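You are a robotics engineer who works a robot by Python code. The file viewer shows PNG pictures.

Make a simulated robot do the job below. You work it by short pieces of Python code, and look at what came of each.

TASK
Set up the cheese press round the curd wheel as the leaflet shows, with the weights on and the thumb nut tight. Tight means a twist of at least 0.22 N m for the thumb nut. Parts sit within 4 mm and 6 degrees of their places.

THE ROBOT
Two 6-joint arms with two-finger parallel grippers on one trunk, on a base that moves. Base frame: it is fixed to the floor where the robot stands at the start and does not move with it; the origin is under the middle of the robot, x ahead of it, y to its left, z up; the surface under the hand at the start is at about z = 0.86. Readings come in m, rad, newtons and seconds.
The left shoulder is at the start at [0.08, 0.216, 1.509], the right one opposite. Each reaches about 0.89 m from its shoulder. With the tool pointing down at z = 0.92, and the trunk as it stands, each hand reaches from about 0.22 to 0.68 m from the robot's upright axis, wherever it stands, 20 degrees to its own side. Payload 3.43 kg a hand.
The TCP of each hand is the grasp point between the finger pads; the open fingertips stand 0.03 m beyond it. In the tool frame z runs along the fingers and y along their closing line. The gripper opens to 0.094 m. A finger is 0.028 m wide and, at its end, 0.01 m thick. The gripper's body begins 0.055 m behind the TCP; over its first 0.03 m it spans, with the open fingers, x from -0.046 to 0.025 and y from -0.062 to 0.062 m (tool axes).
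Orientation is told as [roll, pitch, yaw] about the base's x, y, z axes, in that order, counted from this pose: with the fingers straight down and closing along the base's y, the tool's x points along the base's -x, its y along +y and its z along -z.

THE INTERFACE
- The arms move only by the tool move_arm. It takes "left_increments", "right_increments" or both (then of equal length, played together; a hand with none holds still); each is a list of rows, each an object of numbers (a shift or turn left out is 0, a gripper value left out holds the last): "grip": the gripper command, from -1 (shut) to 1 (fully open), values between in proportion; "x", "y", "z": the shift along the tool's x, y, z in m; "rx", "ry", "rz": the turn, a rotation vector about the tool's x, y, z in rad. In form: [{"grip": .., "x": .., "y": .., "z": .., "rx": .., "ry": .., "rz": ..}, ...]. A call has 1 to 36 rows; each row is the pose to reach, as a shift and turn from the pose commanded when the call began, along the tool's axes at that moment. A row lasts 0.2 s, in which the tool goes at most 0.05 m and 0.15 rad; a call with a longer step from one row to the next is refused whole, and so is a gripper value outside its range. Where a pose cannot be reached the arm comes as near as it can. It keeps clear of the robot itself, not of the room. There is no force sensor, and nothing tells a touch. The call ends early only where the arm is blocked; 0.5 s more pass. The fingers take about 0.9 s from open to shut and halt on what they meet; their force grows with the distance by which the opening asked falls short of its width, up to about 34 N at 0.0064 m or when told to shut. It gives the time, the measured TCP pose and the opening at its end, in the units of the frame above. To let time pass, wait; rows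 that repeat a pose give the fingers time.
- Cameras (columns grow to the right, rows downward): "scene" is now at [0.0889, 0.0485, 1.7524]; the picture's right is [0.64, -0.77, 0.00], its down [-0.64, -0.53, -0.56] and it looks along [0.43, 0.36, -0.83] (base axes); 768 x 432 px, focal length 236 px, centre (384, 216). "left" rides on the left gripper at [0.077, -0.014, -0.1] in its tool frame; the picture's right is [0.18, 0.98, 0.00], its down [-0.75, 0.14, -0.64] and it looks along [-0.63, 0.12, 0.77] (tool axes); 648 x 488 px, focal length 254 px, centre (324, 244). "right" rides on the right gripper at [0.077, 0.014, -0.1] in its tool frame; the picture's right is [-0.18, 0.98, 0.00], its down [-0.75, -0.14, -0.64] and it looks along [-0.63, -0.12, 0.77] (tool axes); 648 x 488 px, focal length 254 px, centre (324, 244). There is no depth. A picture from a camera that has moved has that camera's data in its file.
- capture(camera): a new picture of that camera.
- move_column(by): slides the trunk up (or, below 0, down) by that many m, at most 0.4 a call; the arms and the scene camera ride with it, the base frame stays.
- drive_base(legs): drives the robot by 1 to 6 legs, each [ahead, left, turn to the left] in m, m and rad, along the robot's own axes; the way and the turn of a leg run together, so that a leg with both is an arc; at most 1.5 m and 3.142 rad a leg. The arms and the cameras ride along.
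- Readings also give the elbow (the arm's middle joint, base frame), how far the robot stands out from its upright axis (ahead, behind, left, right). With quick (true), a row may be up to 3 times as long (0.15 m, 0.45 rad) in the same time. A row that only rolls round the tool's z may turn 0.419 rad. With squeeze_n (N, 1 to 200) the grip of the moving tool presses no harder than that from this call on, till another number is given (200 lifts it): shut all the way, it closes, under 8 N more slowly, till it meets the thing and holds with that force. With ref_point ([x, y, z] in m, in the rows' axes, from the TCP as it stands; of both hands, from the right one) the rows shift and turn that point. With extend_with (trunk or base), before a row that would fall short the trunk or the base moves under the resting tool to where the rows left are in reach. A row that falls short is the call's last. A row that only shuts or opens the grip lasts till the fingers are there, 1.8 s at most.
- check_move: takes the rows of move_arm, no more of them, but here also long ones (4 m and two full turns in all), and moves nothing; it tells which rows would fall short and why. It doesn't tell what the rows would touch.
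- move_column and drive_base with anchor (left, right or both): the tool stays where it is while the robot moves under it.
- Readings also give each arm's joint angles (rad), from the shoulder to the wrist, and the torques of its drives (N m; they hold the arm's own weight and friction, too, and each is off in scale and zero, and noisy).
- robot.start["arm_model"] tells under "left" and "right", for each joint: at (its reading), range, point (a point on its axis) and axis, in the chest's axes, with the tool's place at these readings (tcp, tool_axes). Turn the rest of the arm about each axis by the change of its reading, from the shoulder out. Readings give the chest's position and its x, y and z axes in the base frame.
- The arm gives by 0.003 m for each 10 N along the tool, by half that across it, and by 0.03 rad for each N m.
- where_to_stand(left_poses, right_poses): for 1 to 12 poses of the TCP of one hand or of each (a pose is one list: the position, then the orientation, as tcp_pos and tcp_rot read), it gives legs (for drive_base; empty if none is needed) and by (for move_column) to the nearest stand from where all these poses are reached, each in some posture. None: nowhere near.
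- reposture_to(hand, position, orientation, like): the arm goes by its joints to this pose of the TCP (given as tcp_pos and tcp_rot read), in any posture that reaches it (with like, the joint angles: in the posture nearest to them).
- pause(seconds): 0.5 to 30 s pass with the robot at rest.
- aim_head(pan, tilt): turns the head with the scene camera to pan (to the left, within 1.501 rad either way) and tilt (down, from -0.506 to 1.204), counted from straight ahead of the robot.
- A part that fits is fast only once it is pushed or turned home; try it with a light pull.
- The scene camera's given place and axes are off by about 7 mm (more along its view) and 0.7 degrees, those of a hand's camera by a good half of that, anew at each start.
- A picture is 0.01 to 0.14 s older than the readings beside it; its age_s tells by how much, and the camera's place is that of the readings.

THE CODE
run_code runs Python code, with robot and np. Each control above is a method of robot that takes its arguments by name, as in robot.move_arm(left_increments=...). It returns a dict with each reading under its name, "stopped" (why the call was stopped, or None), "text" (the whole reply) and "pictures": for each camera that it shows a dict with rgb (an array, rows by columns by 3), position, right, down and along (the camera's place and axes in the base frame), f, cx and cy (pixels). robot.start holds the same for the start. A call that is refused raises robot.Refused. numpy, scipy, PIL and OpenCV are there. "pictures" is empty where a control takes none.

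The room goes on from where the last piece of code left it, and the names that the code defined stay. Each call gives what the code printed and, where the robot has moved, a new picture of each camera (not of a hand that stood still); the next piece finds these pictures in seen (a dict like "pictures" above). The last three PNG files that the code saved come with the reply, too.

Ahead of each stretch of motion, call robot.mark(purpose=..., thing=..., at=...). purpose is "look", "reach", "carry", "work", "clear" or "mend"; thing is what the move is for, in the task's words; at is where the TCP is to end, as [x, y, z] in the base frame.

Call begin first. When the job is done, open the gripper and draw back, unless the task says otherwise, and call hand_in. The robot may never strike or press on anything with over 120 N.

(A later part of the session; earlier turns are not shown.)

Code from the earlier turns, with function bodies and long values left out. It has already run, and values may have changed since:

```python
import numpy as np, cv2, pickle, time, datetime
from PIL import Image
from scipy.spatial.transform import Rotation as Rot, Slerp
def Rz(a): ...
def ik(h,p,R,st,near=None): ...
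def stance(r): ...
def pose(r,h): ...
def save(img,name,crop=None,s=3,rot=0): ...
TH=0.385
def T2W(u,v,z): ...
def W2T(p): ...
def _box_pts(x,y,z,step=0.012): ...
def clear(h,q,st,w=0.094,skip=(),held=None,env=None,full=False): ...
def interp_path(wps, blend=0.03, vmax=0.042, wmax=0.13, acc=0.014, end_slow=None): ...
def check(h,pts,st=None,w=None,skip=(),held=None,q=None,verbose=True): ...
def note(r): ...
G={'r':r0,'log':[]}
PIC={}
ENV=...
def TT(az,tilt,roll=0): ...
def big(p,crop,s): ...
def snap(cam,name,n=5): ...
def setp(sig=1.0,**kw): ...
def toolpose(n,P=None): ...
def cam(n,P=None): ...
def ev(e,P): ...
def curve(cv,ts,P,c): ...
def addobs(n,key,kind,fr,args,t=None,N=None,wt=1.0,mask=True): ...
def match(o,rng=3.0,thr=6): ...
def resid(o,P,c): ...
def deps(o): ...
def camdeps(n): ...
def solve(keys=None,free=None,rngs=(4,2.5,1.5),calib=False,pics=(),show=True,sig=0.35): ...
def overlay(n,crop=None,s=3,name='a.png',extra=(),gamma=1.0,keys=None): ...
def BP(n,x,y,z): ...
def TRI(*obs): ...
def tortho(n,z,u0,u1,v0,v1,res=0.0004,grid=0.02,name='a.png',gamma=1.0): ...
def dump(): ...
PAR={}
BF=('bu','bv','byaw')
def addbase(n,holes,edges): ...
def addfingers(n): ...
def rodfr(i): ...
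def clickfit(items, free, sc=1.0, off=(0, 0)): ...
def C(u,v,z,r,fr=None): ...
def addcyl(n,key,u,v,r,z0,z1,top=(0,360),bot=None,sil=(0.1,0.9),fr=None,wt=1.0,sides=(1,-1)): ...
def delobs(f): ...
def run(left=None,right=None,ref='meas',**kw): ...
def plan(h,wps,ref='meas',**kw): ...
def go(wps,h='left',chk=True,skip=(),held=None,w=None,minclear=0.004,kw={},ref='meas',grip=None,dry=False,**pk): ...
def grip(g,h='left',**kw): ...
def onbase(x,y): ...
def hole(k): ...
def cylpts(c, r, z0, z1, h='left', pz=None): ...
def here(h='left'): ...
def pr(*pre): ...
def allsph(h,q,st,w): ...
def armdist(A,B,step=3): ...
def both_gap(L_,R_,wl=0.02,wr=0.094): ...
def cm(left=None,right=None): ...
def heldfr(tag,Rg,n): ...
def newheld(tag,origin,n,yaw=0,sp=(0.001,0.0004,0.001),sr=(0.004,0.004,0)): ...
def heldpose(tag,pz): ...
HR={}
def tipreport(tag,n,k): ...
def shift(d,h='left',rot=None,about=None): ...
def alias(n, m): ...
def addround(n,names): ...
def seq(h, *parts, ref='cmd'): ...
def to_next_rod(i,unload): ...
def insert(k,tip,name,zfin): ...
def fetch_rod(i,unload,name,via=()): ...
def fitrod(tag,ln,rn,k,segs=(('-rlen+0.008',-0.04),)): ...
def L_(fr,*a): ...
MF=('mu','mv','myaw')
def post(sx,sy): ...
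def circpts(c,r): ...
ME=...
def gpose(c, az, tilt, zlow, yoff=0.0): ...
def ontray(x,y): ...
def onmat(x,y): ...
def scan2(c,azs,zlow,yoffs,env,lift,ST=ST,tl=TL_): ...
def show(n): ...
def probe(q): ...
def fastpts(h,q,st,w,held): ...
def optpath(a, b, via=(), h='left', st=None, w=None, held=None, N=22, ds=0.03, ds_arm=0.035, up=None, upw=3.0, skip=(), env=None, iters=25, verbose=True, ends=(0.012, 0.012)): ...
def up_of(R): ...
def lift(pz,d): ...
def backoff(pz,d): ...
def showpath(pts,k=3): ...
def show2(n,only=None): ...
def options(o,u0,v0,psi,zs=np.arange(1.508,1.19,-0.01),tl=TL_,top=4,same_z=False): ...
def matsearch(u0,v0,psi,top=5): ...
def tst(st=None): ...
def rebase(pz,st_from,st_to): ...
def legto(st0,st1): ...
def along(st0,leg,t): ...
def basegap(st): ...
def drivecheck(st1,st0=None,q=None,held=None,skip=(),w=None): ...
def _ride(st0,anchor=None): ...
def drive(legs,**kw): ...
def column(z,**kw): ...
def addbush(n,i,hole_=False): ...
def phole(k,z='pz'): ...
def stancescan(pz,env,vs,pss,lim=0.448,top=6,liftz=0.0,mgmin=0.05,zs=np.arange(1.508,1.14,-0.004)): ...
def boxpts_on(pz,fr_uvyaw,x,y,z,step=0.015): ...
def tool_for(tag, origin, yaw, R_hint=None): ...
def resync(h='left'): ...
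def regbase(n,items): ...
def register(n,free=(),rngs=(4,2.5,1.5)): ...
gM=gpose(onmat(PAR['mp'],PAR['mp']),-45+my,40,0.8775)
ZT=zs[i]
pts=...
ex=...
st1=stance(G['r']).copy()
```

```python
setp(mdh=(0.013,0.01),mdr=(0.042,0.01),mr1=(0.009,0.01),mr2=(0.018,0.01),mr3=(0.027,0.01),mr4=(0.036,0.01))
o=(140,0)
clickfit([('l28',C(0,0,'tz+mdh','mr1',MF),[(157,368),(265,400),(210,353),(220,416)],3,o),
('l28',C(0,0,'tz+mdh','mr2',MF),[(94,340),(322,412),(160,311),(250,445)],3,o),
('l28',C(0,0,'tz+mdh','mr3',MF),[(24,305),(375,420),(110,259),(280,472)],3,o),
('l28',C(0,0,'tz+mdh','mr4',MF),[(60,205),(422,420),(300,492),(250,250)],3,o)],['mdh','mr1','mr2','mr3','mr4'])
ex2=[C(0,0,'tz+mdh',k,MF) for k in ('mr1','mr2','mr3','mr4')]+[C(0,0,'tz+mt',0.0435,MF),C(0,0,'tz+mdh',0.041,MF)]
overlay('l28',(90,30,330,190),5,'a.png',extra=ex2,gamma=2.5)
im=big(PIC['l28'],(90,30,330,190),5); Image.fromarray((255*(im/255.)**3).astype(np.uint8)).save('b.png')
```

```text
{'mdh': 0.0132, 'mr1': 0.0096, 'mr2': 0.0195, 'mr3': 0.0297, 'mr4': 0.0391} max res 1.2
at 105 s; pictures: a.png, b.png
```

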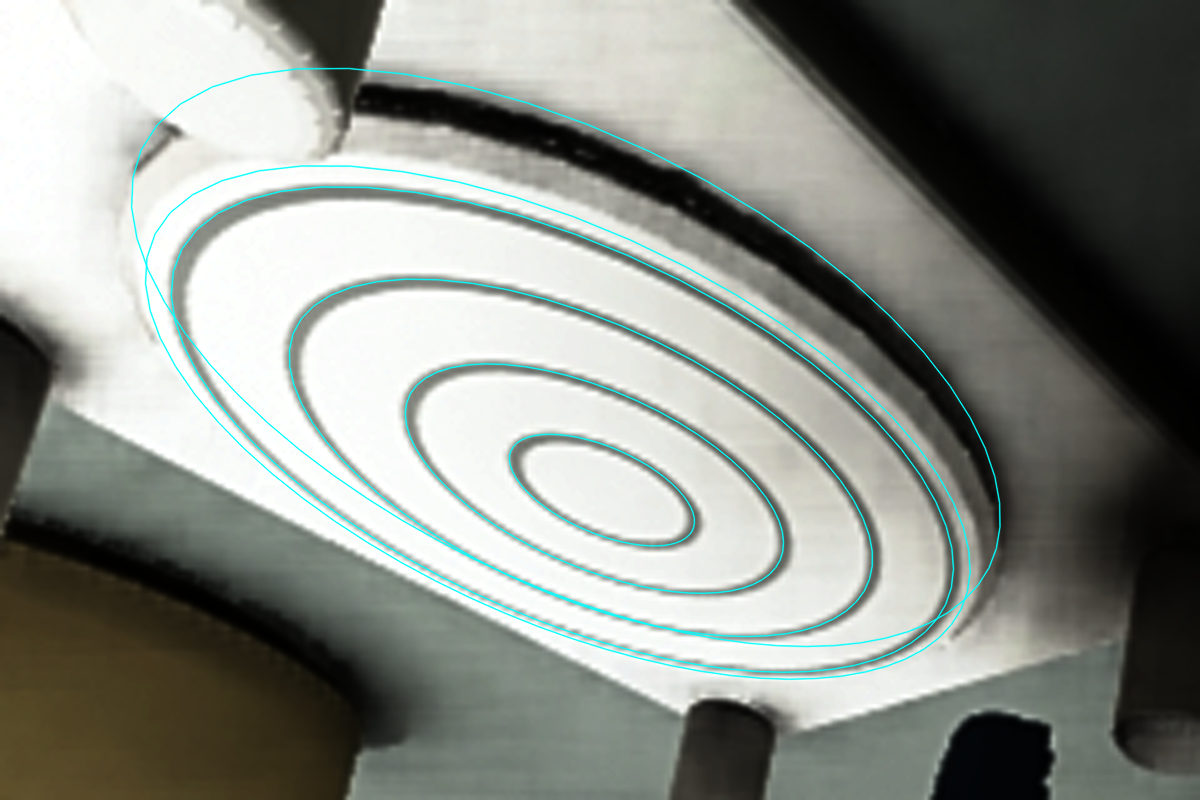

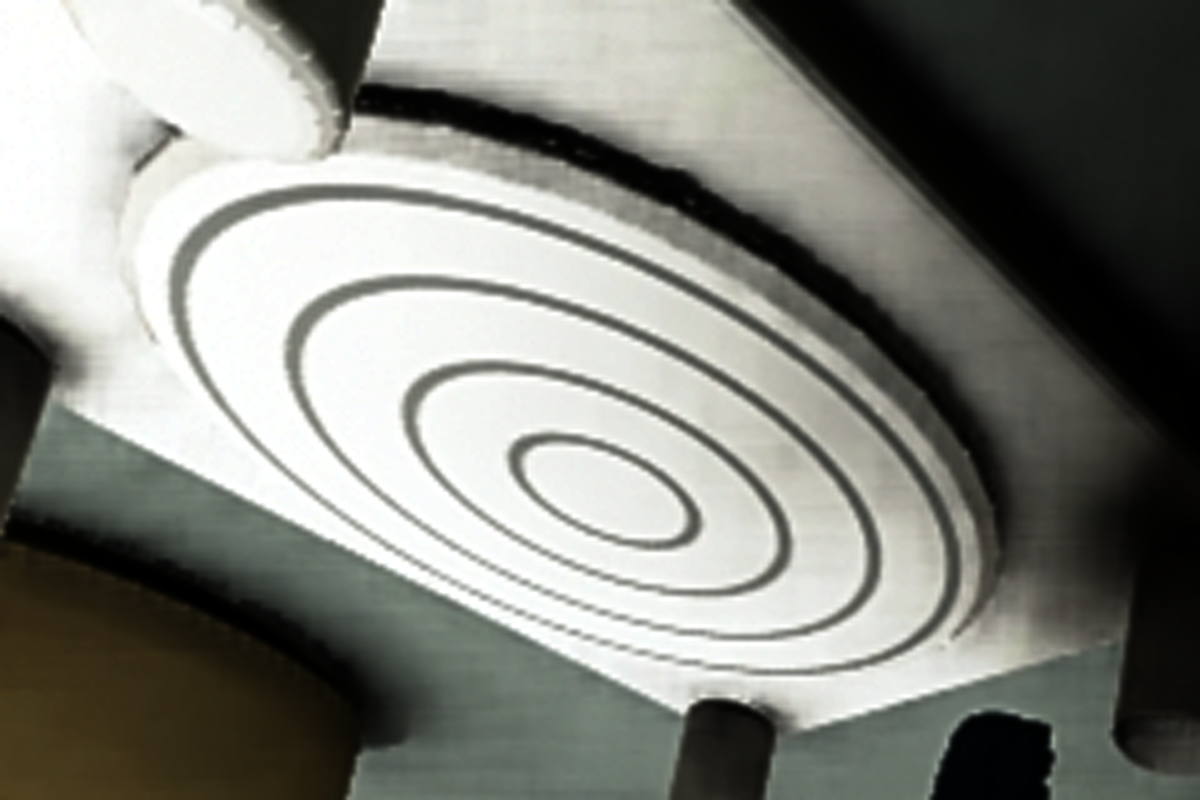

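```python
d=W2T(gM[0])-here(); d[:2]*=0.7; print(d)
tg=shift(d); print(type(tg),len(tg))
pts=seq('left',('m',[(tg[0],tg[1],None,0.008)],{}),('g',-1.0))
print(len(pts),[p[2] for p in pts])
r=run(left=pts)
snap('left','l29')
overlay('l29',(140,0,520,260),3,'a.png',extra=ex[:2]+ex2+[('line',MF,ME['B']),('line',MF,ME['L'])])
print('aim',W2T(gM[0]),'now',here())
```

```text
[-0.0021 -0.0014 -0.0139]
<class 'tuple'> 2
3 [None, None, -1.0]
left T [0.9048 0.3235 0.9081] vs aim mm [4.  0.4 1.3] vs cmd [4.  0.4 1.3] rot mrad [ 1.8 -4.6  0.3] w 0.0128 chest z 1.395 t 106.4
aim [0.9042 0.3238 0.9095] now [0.9048 0.3235 0.9081]
at 106 s; pictures: scene, left, a.png
```

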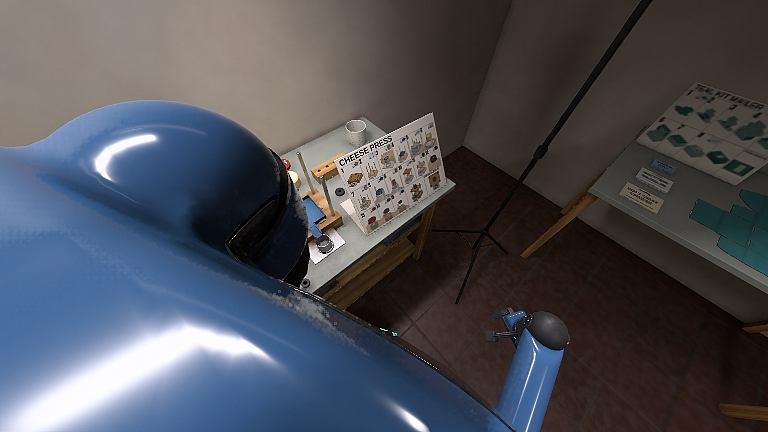

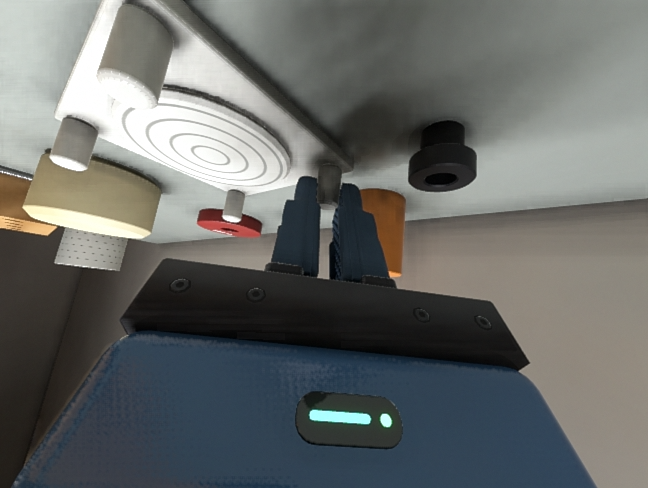

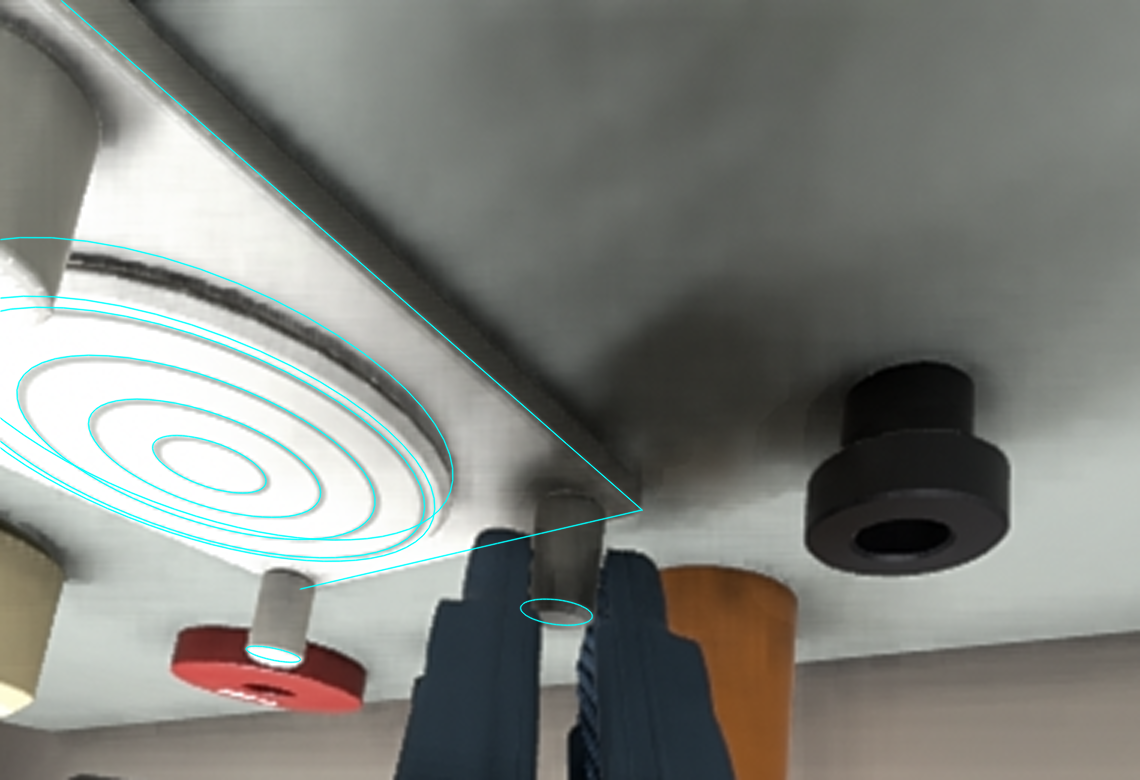

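```python
src='''
def newheld(tag,origin,n,yaw=0,sp=(0.001,0.001,0.001),sr=(0.01,0.01,0.01)):
    p,R=toolpose(n); o=R.T@(T2W(*origin)-p); HR[tag]=R.T@Rz(TH+yaw)
    setp(**{tag+k:(float(v),s) for k,v,s in zip('xyz',o,sp)},**{tag+k:(0.,s) for k,s in zip('abc',sr)})
def HF(tag,n): return ('held',(tag+'x',tag+'y',tag+'z'),HR[tag],(tag+'a',tag+'b',tag+'c'),n)
def hrel(tag): return np.array([PAR[tag+k] for k in 'xyz']),HR[tag]@Rot.from_rotvec([PAR[tag+k] for k in 'abc']).as_matrix()
def hpose(tag,pz=None):
    p,R=pose(G['r'],'left') if pz is None else (toolpose(pz) if isinstance(pz,str) else pz); o,A=hrel(tag)
    M=Rz(-TH)@R@A; return W2T(p+R@o),np.array([M[0,2],M[1,2]]),float(np.arctan2(M[1,0],M[0,0]))
def hshow(tag,pz=None):
    o,l,y=hpose(tag,pz); print(tag,'origin',o,'axis lean (u,v) mrad',np.round(l*1000,1),'yaw %.4f'%y)
def tool_for(tag,origin,yaw):
    o,A=hrel(tag); R=Rz(TH+yaw)@A.T; return T2W(*origin)-R@o,R
def hpts(tag,X):
    o,A=hrel(tag); return o+np.asarray(X)@A.T
def cyl_local(r,z0,z1,c=(0,0),dz=0.012):
    th=np.linspace(0,2*np.pi,max(6,int(r*600)),endpoint=False)
    return np.array([(c[0]+r*np.cos(t),c[1]+r*np.sin(t),z) for t in th for z in np.linspace(z0,z1,max(2,int((z1-z0)/dz)+1))])
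def aim(pz,k=1.0):
    # command that should bring the measured pose to pz, keeping k of the present offset between command and reading
    p,R=pose(G['r'],'left'); pc,Rc=G['cmd']['left']
    return pz[0]+k*(pc-p),Rot.from_rotvec(k*Rot.from_matrix(Rc@R.T).as_rotvec()).as_matrix()@pz[1]
'''
open('lib11.py','w').write(src); exec(src)
newheld('MA',(PAR['mu'],PAR['mv'],PAR['tz']),'l29',PAR['myaw'],sp=(0.001,0.001,0.001),sr=(0.01,0.01,0.02))
hshow('MA')
def addmat(n,fr,edges='LRFB',rings=True,posts=((1,-1),(-1,-1),(-1,1))):
    if rings:
        for k in ('mr1','mr2','mr3'): pass
    for e in edges: addobs(n,'m'+e,'line',fr,tuple(x.replace('tz+','') for x in ME[e]))
    for sx,sy in posts:
        addobs(n,'mpt%d%d'%(sx,sy),'arc',fr,('%d*mp'%sx,'%d*mp'%sy,'mph','mpr-0.0003'),(100,260))
        for s in (1,-1): addobs(n,'mps%d%d%d'%(sx,sy,s),'sil',fr,('%d*mp'%sx,'%d*mp'%sy,'mpr','mt','mph',s),(0.15,0.85))
matL=np.vstack([_box_pts((-0.057,0.057),(-0.057,0.057),(0,0.0066),0.012)]+[cyl_local(0.007,0.018,0.0304,(sx*0.047,sy*0.047)) for sx in (1,-1) for sy in (1,-1)])
held=hpts('MA',matL)
ENV.pop('mat',None)
stT=stance(G['r']).copy(); stT[3]=1.508
a=rebase(G['cmd']['left'],stance(G['r']),stT)
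TC=onbase(-0.0003,0.0006)
b=tool_for('MA',(TC[0],TC[1],0.9205),PAR['byaw']+np.pi/2)
print('b',W2T(b[0]),ik('left',*b,stT))
for dz in (0,0.03,0.06,0.1,0.15,0.2,0.22,0.24):
    pz=lift(b,dz); q,m=ik('left',*pz,stT); print(dz,round(m,3),clear('left',q,stT,0.0128,('tray','spout','base','cleats'),held,full=True)[:3])
```

```text
MA origin [0.8636 0.2699 0.8601] axis lean (u,v) mrad [ 0.6 -0.6] yaw -0.0326
b [0.5697 0.211  0.9685] (array([ 0.7474, -0.1466,  1.7735, -0.6955, -1.5382,  1.4377]), np.float64(0.07341448905762885))
0 0.073 [(0.0166, 'fing', 'rodFL'), (0.0174, 'body', 'rodFL'), (0.023, 'body', 'rodFR')]
0.03 0.072 [(0.0166, 'fing', 'rodFL'), (0.0174, 'body', 'rodFL'), (0.023, 'body', 'rodFR')]
0.06 0.079 [(0.0166, 'fing', 'rodFL'), (0.0174, 'body', 'rodFL'), (0.023, 'body', 'rodFR')]
0.1 0.101 [(0.0166, 'fing', 'rodFL'), (0.023, 'body', 'rodFR'), (0.0239, 'held', 'rodBL')]
0.15 0.103 [(0.0175, 'fing', 'rodFL'), (0.0239, 'held', 'rodBL'), (0.0239, 'held', 'rodFL')]
0.2 -0.021 [(0.0239, 'held', 'rodBL'), (0.0239, 'held', 'rodFL'), (0.024, 'held', 'rodBR')]
0.22 -0.07 [(0.0302, 'held', 'rodFL'), (0.0303, 'held', 'rodBL'), (0.0303, 'held', 'rodBR')]
0.24 -0.118 [(0.0453, 'held', 'rodBL'), (0.0453, 'held', 'rodFL'), (0.0454, 'held', 'rodBR')]
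at 106 s; pictures: none, as the robot has not moved
```

```python
a1=lift(a,0.0); b1=lift(b,0.07)
mid=(T2W(0.72,0.29,1.22),TT(0,50))
mid2=(T2W(0.58,0.215,1.2),TT(42,50))
wp=optpath(a1,b1,via=[mid,mid2],held=held,w=0.0128,up=up_of(b[1]),upw=2.0,ds=0.025,st=stT,iters=40)
ptsM=interp_path([(a[0],a[1],None)]+wp+[lift(b,0.03)+(None,0.025)],blend=0.02)
check('left',ptsM,st=stT,held=held,w=0.0128,q=ik('left',*a,stT)[0])
showpath(ptsM,2)
print([round(np.degrees(np.linalg.norm(hpose('MA',p[:2])[1]))) for p in ptsM])
```

```text
optpath it 10 cost 5.90 len 0.52
left rows 19 joint margin (0.072, 18, array([ 0.7474, -0.1477,  1.8684, -0.6957, -1.6103,  1.3776])) max dq (0.29, 1) 
  clear [(0.015, 'held', 'tray', 18), (0.0162, 'held', 'spout', 18), (0.0166, 'fing', 'rodFL', 17), (0.0174, 'body', 'rodFL', 17), (0.022, 'held', 'rodBL', 13)]
    [0.891 0.317 1.031] lean  40 toward  -44, cam side  136
    [0.846 0.295 1.076] lean  40 toward  -32, cam side  148
    [0.796 0.273 1.124] lean  40 toward  -17, cam side  162
    [0.749 0.255 1.163] lean  40 toward   -3, cam side  177
    [0.707 0.241 1.189] lean  41 toward   11, cam side -169
    [0.665 0.231 1.194] lean  42 toward   25, cam side -154
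    [0.616 0.219 1.174] lean  42 toward   38, cam side -139
    [0.578 0.205 1.105] lean  39 toward   50, cam side -131
    [0.57  0.211 1.035] lean  40 toward   47, cam side -134
    [0.57  0.211 0.998] lean  40 toward   46, cam side -134
    [0.57  0.211 0.998] lean  40 toward   46, cam side -134
[0, 0, 0, 0, 0, 0, 0, 1, 1, 1, 2, 2, 2, 1, 1, 1, 0, 0, 0]
at 106 s; pictures: none, as the robot has not moved
```

```python
robot.mark(purpose='carry',thing='drain mat',at=[float(x) for x in b[0]])
r=column(1.508)
snap('left','l30')
fr=HF('MA','l30')
addmat('l30',fr,edges='L',posts=((1,-1),(-1,-1),(-1,1)))
for k in ('mr1','mr2','mr3'): addobs('l30',k,'circ',fr,(0,0,'mdh',k))
solve(lambda k:k[0]=='l30',free=['MA'+k for k in 'xyzabc']+['mdh','mr1','mr2','mr3'])
hshow('MA')
overlay('l30',(0,0,400,260),3,'a.png')
```

```text
stance [  0.0092   0.3374 -79.8039   1.5087] left T [0.9055 0.3242 1.0202] vs cmd [ 5.7  1.6 -0.3] [ 0.3 -1.1  0.1] t 108.3
edges 257 median |res| px 0.22 bad: [(('l30', 'mps-11-1'), 19, 0.9)]
MAa=0.0018(1.0)  MAb=-0.0036(1.1)  MAc=-0.0012(0.3)  MAx=0.0216(0.1)  MAy=-0.0664(0.1)  MAz=0.0426(0.1)  mdh=0.0121(0.1)  mr1=0.0100(0.1)  mr2=0.0200(0.1)  mr3=0.0302(0.1)
MA origin [0.8646 0.2708 0.9736] axis lean (u,v) mrad [ 0.4 -0.5] yaw -0.0341
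at 108 s; pictures: scene, right, left, a.png
```

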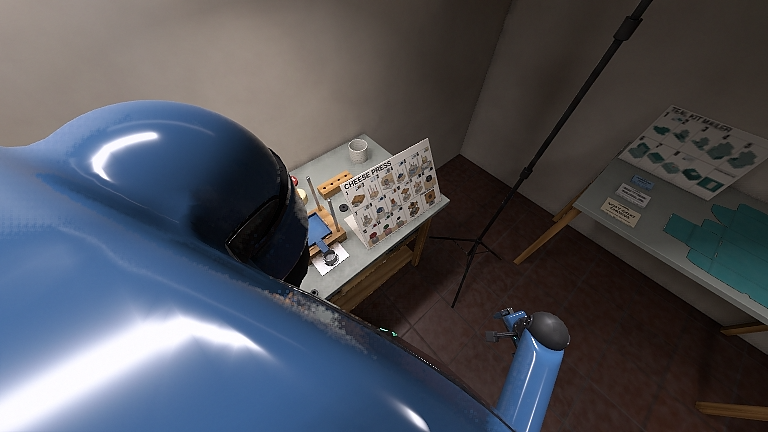

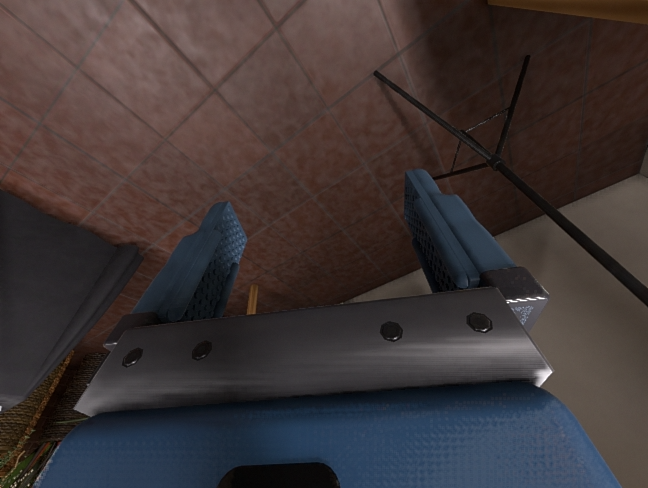

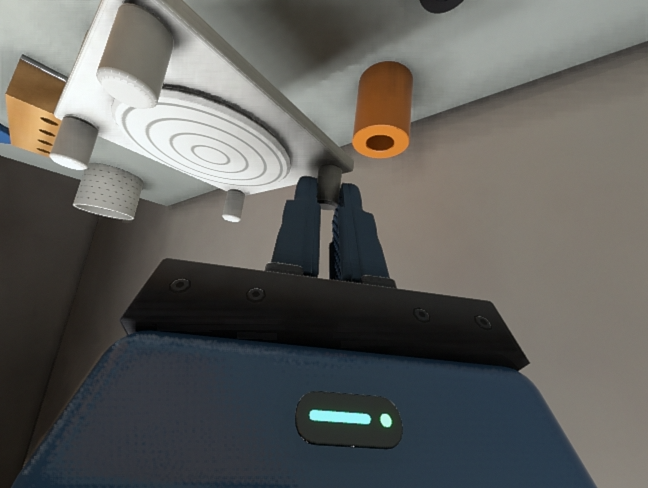

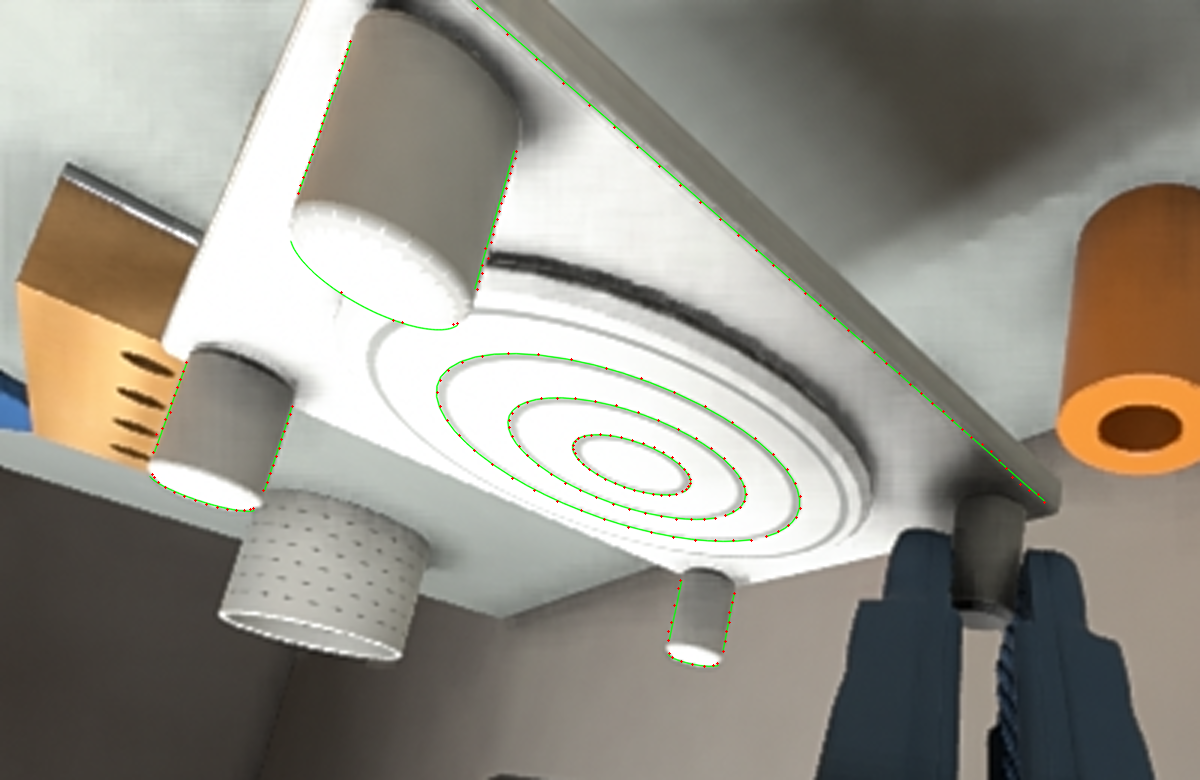

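```python
import dis
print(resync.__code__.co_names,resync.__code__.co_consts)
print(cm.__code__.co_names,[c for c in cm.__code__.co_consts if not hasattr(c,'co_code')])
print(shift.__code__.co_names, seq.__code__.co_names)
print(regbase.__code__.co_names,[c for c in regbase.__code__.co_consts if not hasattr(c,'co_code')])
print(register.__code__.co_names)
c=robot.check_move(left_increments=[dict(x=0.0,y=0.0,z=0.0)]); print({k:v for k,v in c.items() if k!='pictures'})
for e in G['err'][-8:]: print(e[0],e[1],np.round(W2T(e[2]-e[3])*1000,1))
```

```text
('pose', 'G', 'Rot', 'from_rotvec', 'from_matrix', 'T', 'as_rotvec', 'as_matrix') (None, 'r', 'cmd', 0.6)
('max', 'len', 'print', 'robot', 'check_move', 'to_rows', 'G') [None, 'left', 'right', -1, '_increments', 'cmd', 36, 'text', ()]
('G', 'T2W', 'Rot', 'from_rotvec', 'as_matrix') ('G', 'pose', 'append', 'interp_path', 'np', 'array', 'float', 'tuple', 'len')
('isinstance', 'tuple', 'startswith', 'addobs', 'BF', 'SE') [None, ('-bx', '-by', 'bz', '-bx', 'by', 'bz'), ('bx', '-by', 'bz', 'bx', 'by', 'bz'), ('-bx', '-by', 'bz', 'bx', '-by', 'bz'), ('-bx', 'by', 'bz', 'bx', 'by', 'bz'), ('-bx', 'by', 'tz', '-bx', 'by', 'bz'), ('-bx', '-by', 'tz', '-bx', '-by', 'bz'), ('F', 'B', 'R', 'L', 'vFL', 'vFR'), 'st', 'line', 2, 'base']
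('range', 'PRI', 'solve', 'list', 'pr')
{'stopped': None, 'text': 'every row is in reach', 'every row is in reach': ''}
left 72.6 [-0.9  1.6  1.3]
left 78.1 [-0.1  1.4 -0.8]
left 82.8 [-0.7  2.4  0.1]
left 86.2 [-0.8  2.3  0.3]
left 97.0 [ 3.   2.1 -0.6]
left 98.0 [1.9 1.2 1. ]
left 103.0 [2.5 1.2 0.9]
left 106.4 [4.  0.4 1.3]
at 108 s; pictures: scene
```

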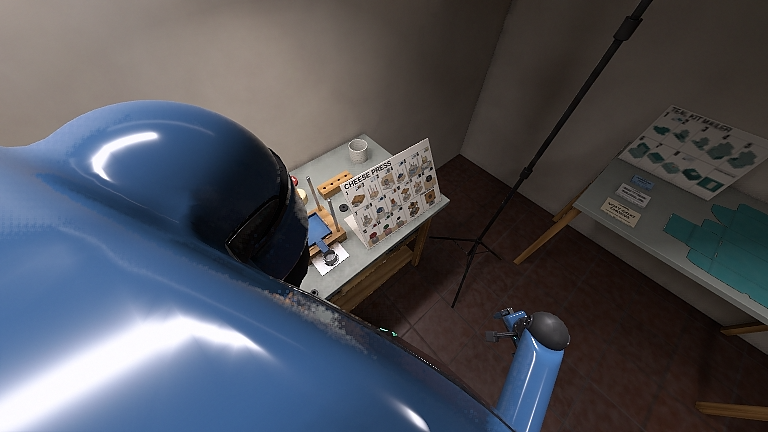

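```python
src='''
def column(z,**kw):
    st0=stance(G['r']); r=note(robot.move_column(by=float(z-G.get('cz',st0[3])),**kw)); dz=z-G.get('cz',st0[3]); G['cz']=z
    if r.get('stopped'): dz=stance(r)[3]-st0[3]; G['cz']=stance(r)[3]
    for h in ('left','right'):
        if h!=kw.get('anchor'): G['cmd'][h]=lift(G['cmd'][h],dz)
    p,R=pose(r,'left'); print('stance',tst(),'left T',W2T(p),'vs cmd',np.round(W2T(p-G['cmd']['left'][0])*1000,1),'t',r['t']); return r
'''
open('lib11.py','a').write(src); exec(src); G['cz']=1.508
resync(); resync()
held=hpts('MA',matL)
b=tool_for('MA',(TC[0],TC[1],0.9205),PAR['byaw']+np.pi/2)
wp=optpath(G['cmd']['left'],lift(b,0.07),via=[mid,mid2],held=held,w=0.0128,up=up_of(b[1]),upw=2.0,ds=0.027,iters=40)
pts=plan('left',wp+[lift(b,0.027)+(None,0.02)],blend=0.02)
mg,cl,dq,q=check('left',pts,held=held,w=0.0128); cm(pts)
assert mg>0.03 and cl>0.008
r=run(left=pts)
snap('left','l31'); hshow('MA')
save(PIC['l31'],'a.png',None,2)
```

```text
optpath it 8 cost 7.90 len 0.54
left rows 20 joint margin (0.073, 19, array([ 0.7512, -0.1471,  1.8526, -0.6933, -1.5943,  1.388 ])) max dq (0.3, 1) 
  clear [(0.012, 'held', 'tray', 19), (0.0134, 'held', 'spout', 19), (0.0168, 'fing', 'rodFL', 18), (0.0175, 'body', 'rodFL', 17), (0.0221, 'held', 'rodBR', 13)]
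every row is in reach
left T [0.5671 0.2122 0.9936] vs aim mm [-2.7  1.4 -0.5] vs cmd [-2.7  1.4 -0.5] rot mrad [1.  3.3 5.4] w 0.0127 chest z 1.5087 t 112.8
MA origin [0.6225 0.1743 0.9468] axis lean (u,v) mrad [ 3.3 -1. ] yaw 1.5925
at 113 s; pictures: scene, left, a.png
```

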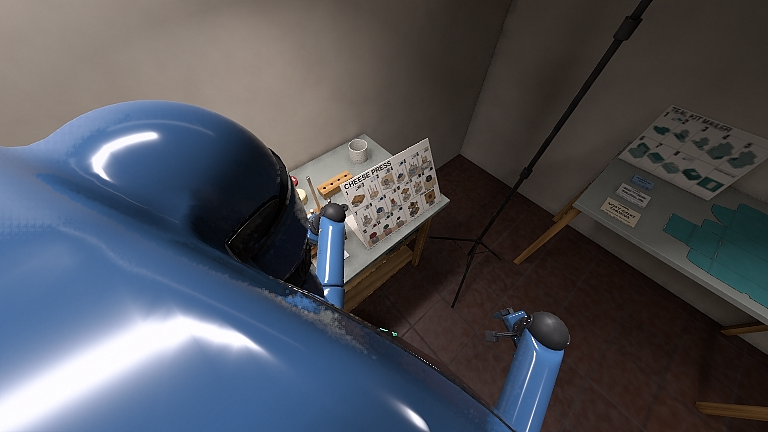

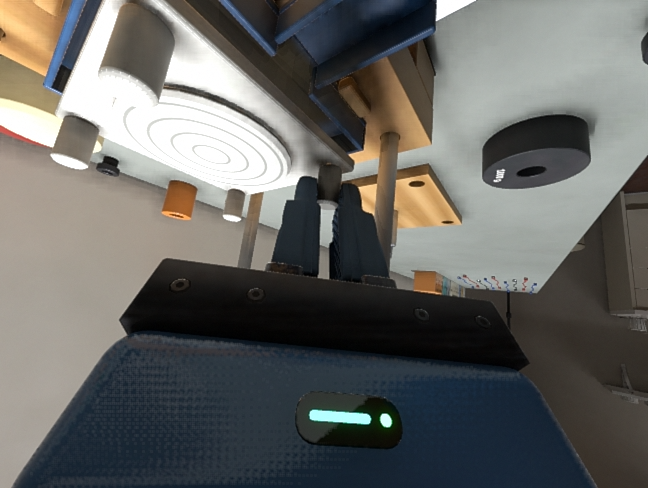

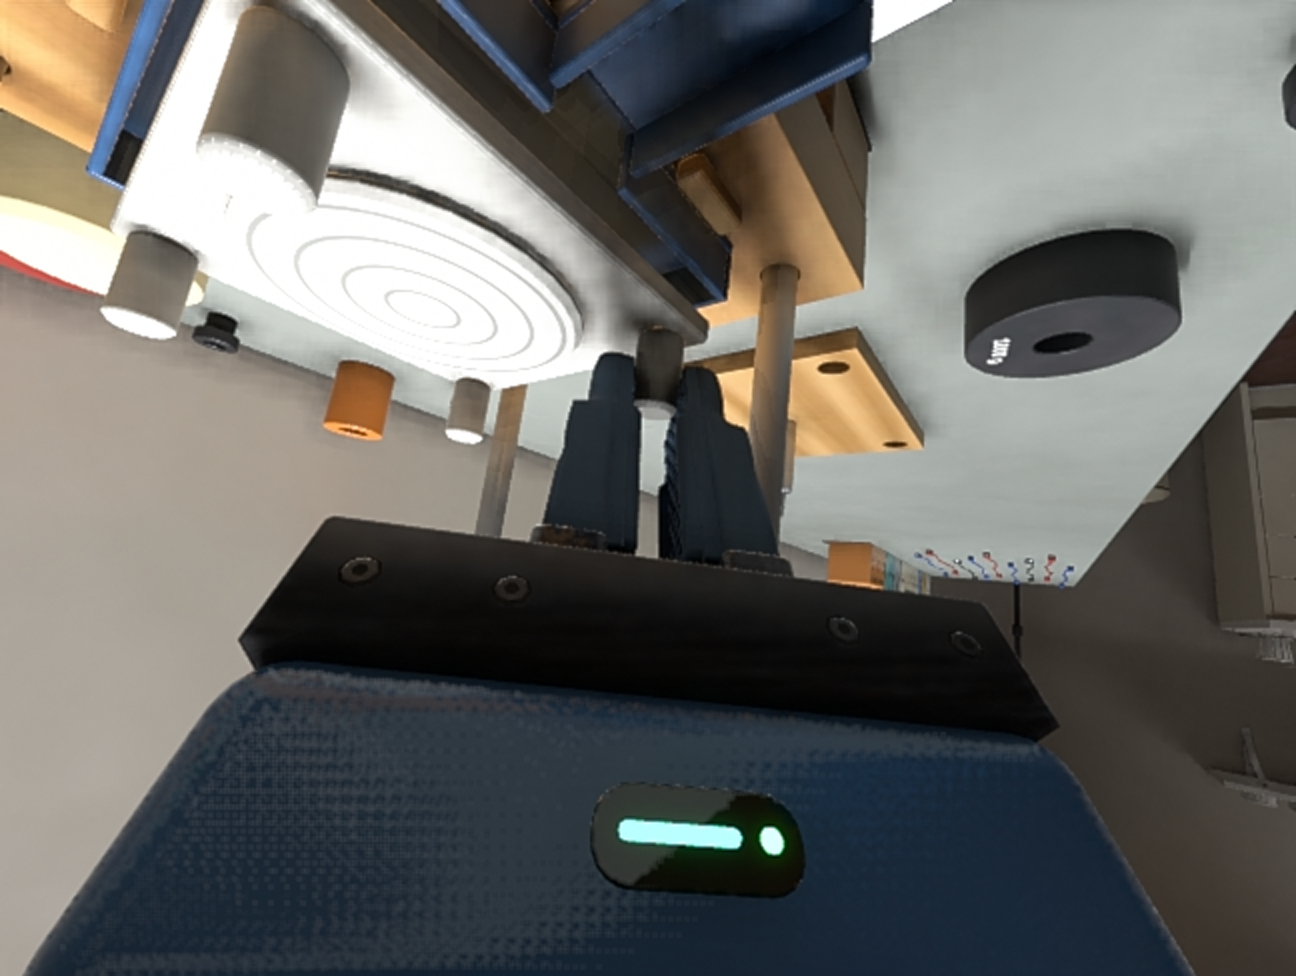

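```python
setp(t2u=(TC[0],0.002),t2v=(TC[1],0.002),t2y=(PAR['byaw'],0.015),tw=(0.0024,0.001))
TF=('t2u','t2v','t2y'); zt='bz+th'
ext=[('line',TF,('-ta','-tb',zt,'-ta','tb',zt)),('line',TF,('-ta','-tb',zt,'ta','-tb',zt)),('line',TF,('-ta','tb',zt,'ta','tb',zt)),('line',TF,('ta','-tb',zt,'ta','tb',zt)),
('line',TF,('-ta','tb','bz','-ta','tb',zt)),('line',TF,('-ta','tsw',zt,'-tsl','tsw',zt)),('line',TF,('-ta','-tsw',zt,'-tsl','-tsw',zt)),
C('-hx','hy','bz','rr',BF),('line',BF,('-bx','-by','bz','-bx','by','bz')),('line',BF,('-bx','by','bz','bx','by','bz'))]
overlay('l31',(20,0,460,200),3,'a.png',extra=ext,gamma=0.7)
im=big(PIC['l31'],(200,0,440,160),5); Image.fromarray((255*(im/255.)**0.6).astype(np.uint8)).save('b.png')
```

```text
at 113 s; pictures: a.png, b.png
```

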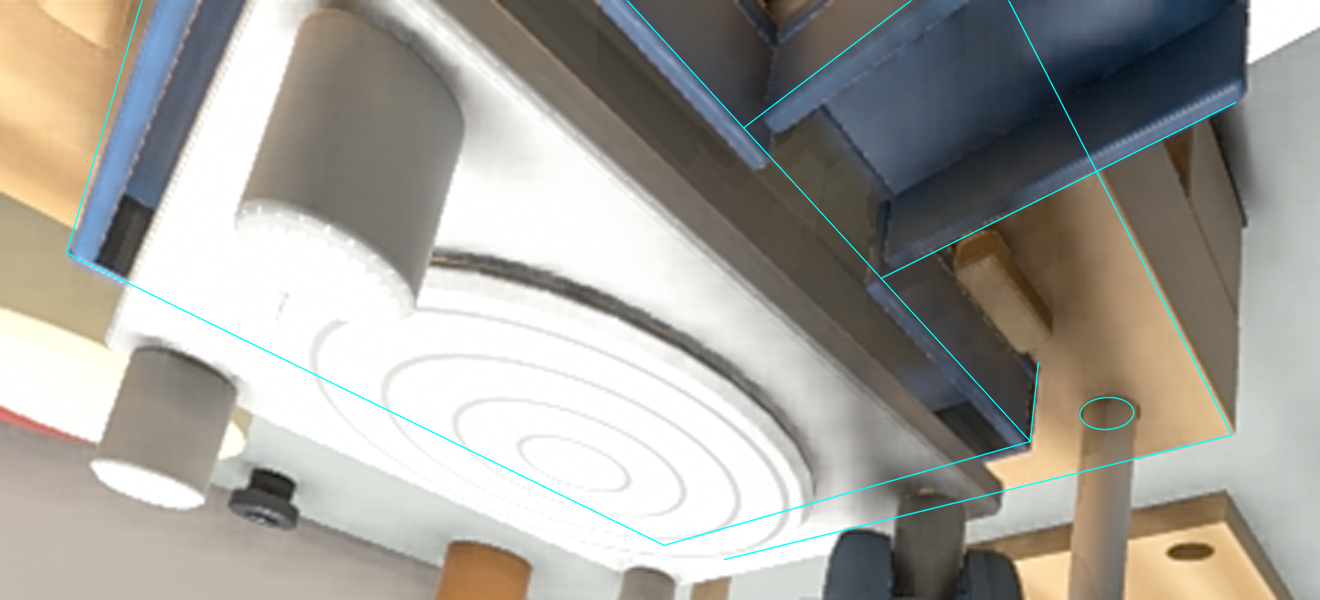

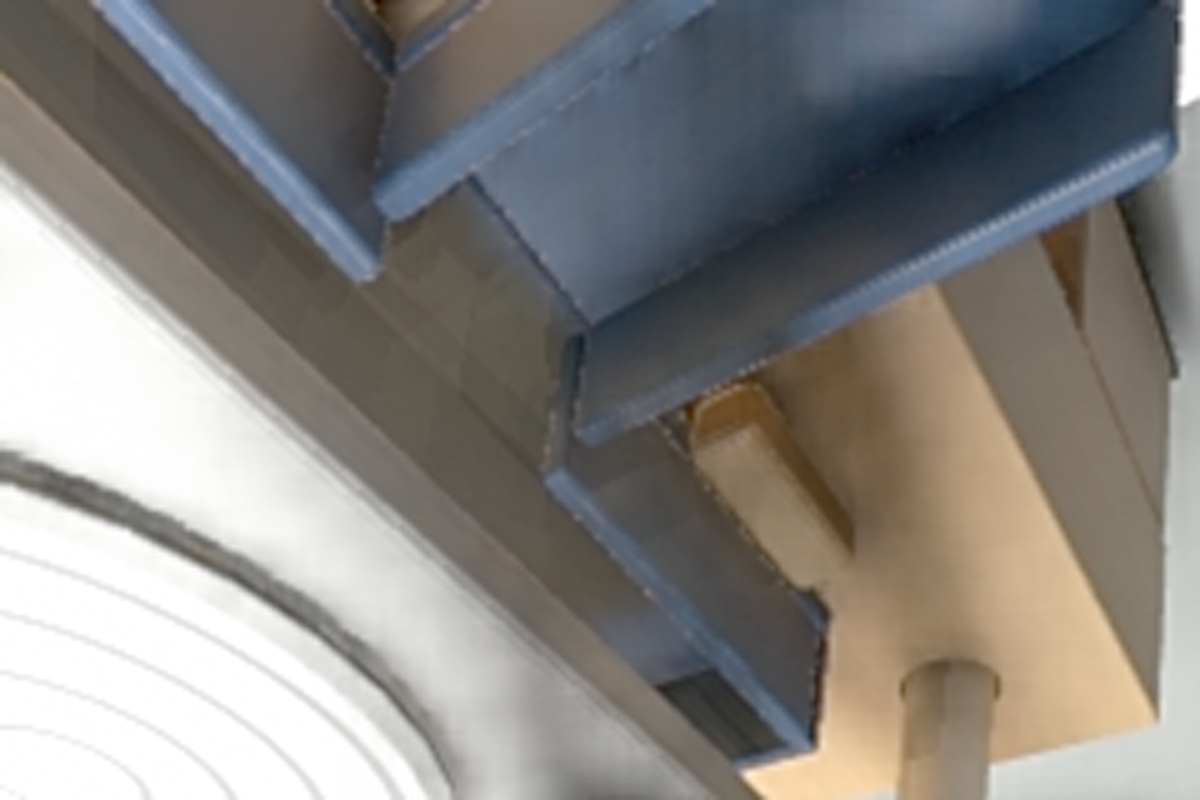

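```python
ims=[]
for n in ['l20','l21','l22','l23','l24','l25']:
    im=PIC[n]['rgb'].copy(); cv2.putText(im,n,(10,470),0,1,(255,255,0),2); ims.append(im)
Image.fromarray(np.vstack([np.hstack(ims[:3]),np.hstack(ims[3:])])).save('a.png')
im=big(PIC['l26'],(200,200,300,280),10); Image.fromarray((255*(im/255.)**0.8).astype(np.uint8)).save('b.png')
```

```text
at 113 s; pictures: a.png, b.png
```

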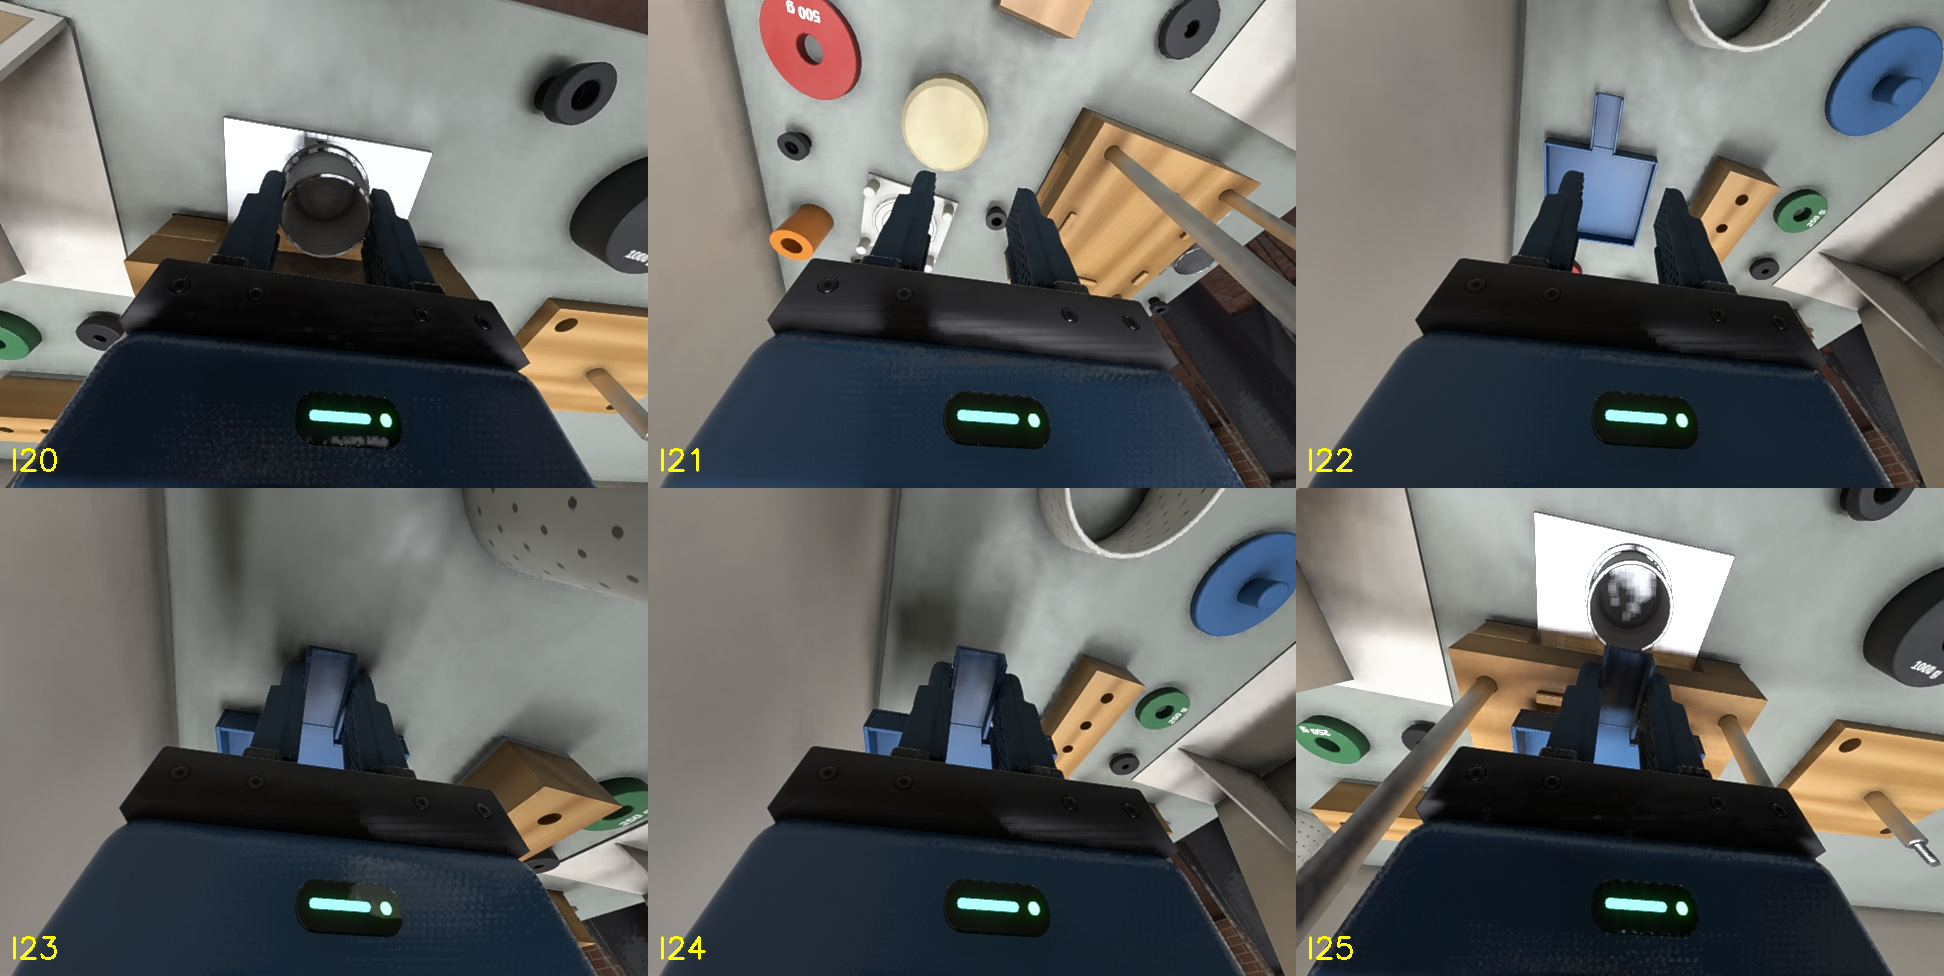

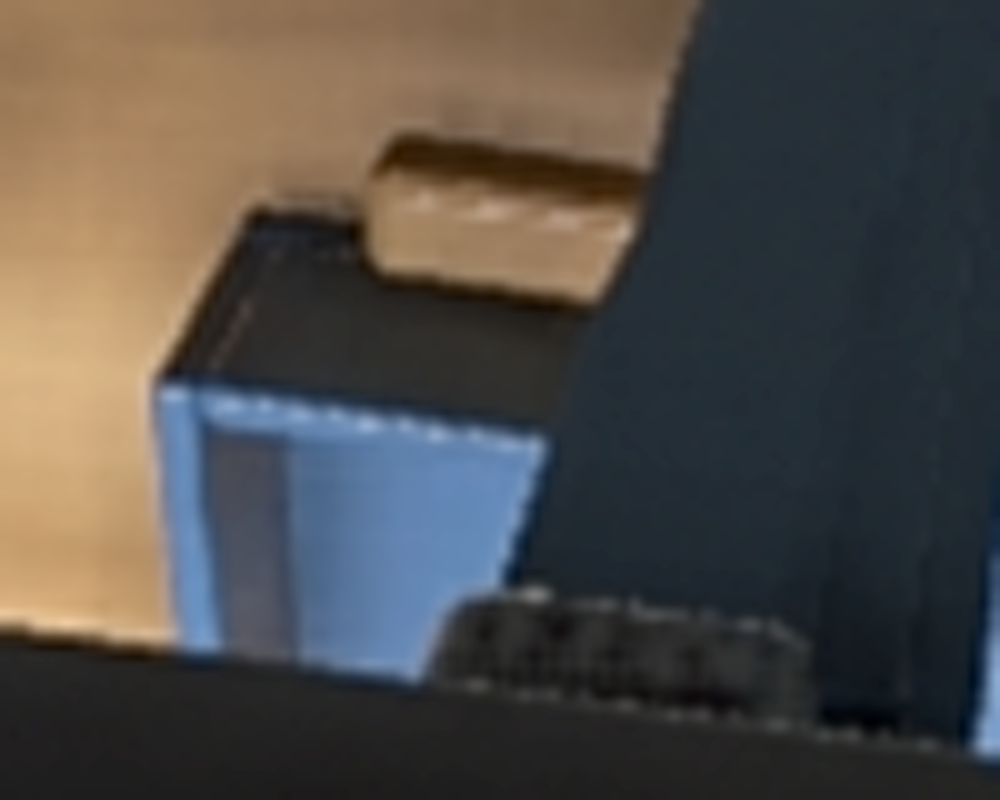

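```python
o=(20,0); o2=(200,0)
clickfit([('l31',('line',TF,('-ta','-tb',zt,'ta','-tb',zt)),[(147,0),(110,130),(72,255)],3,o),
('l31',('line',TF,('-ta','tb','bz','-ta','tb',zt)),[(828,630),(818,740)],5,o2),
('l31',('line',TF,('-ta','tb',zt,'ta','tb',zt)),[(815,751),(745,768)],5,o2),
('l31',('line',TF,('-ta+0.003','-tb',zt,'-ta+0.003','tb',zt)),[(92,0),(355,280),(545,478),(700,668)],5,o2),
('l31',('line',TF,('ta','-tb',zt,'ta','tb',zt)),[(72,260),(120,284)],3,o),
],['t2u','t2v','t2y'])
fr=HF('MA','l31'); addmat('l31',fr,edges='L',posts=((1,-1),(-1,-1),(-1,1)))
for k in ('mr1','mr2','mr3'): addobs('l31',k,'circ',fr,(0,0,'mdh',k))
solve(lambda k:k[0]=='l31',free=['MA'+k for k in 'xyzabc'])
hshow('MA','l31'); print(TC,PAR['byaw']+np.pi/2)
```

```text
{'t2u': 0.6257, 't2v': 0.1731, 't2y': 0.0118} max res 2.7
edges 236 median |res| px 0.21 bad: []
MAa=0.0052(1.0)  MAb=-0.0028(1.0)  MAc=-0.0023(0.3)  MAx=0.0218(0.0)  MAy=-0.0661(0.1)  MAz=0.0428(0.1)
MA origin [0.6223 0.1744 0.9466] axis lean (u,v) mrad [ 5.6 -0.1] yaw 1.5906
[0.6252 0.1725] 1.5870229522439472
at 113 s; pictures: none, as the robot has not moved
```

```python
TC=np.array([0.6256,0.1728]); yawM=0.0145+np.pi/2
b=tool_for('MA',(TC[0],TC[1],0.9205),yawM)
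t1=aim(lift(b,0.018),0.8)
r=run(left=plan('left',[t1+(None,0.006)]))
o,l,y=hpose('MA'); hshow('MA'); e=o[:2]-TC; print('err',e*1000,(y-yawM)*1000)
if np.abs(e).max()+abs(y-yawM)*0.057<0.0016:
    t2=shift([-e[0]*0.6,-e[1]*0.6,0.9200-o[2]])
    r=run(left=plan('left',[t2+(None,0.007)])); hshow('MA')
snap('left','l32'); save(PIC['l32'],'a.png',(0,0,480,260),2.6)
```

```text
left T [0.5707 0.2095 0.9861] vs aim mm [-1.8 -0.1  0.5] vs cmd [-1.8 -0.1  0.5] rot mrad [-1.  -2.7 -1. ] w 0.0127 chest z 1.5087 t 113.7
MA origin [0.626  0.1711 0.9397] axis lean (u,v) mrad [-5.3  1.7] yaw 1.5800
err [ 0.3751 -1.6592] -5.325981166820037
at 114 s; pictures: scene, left, a.png
```

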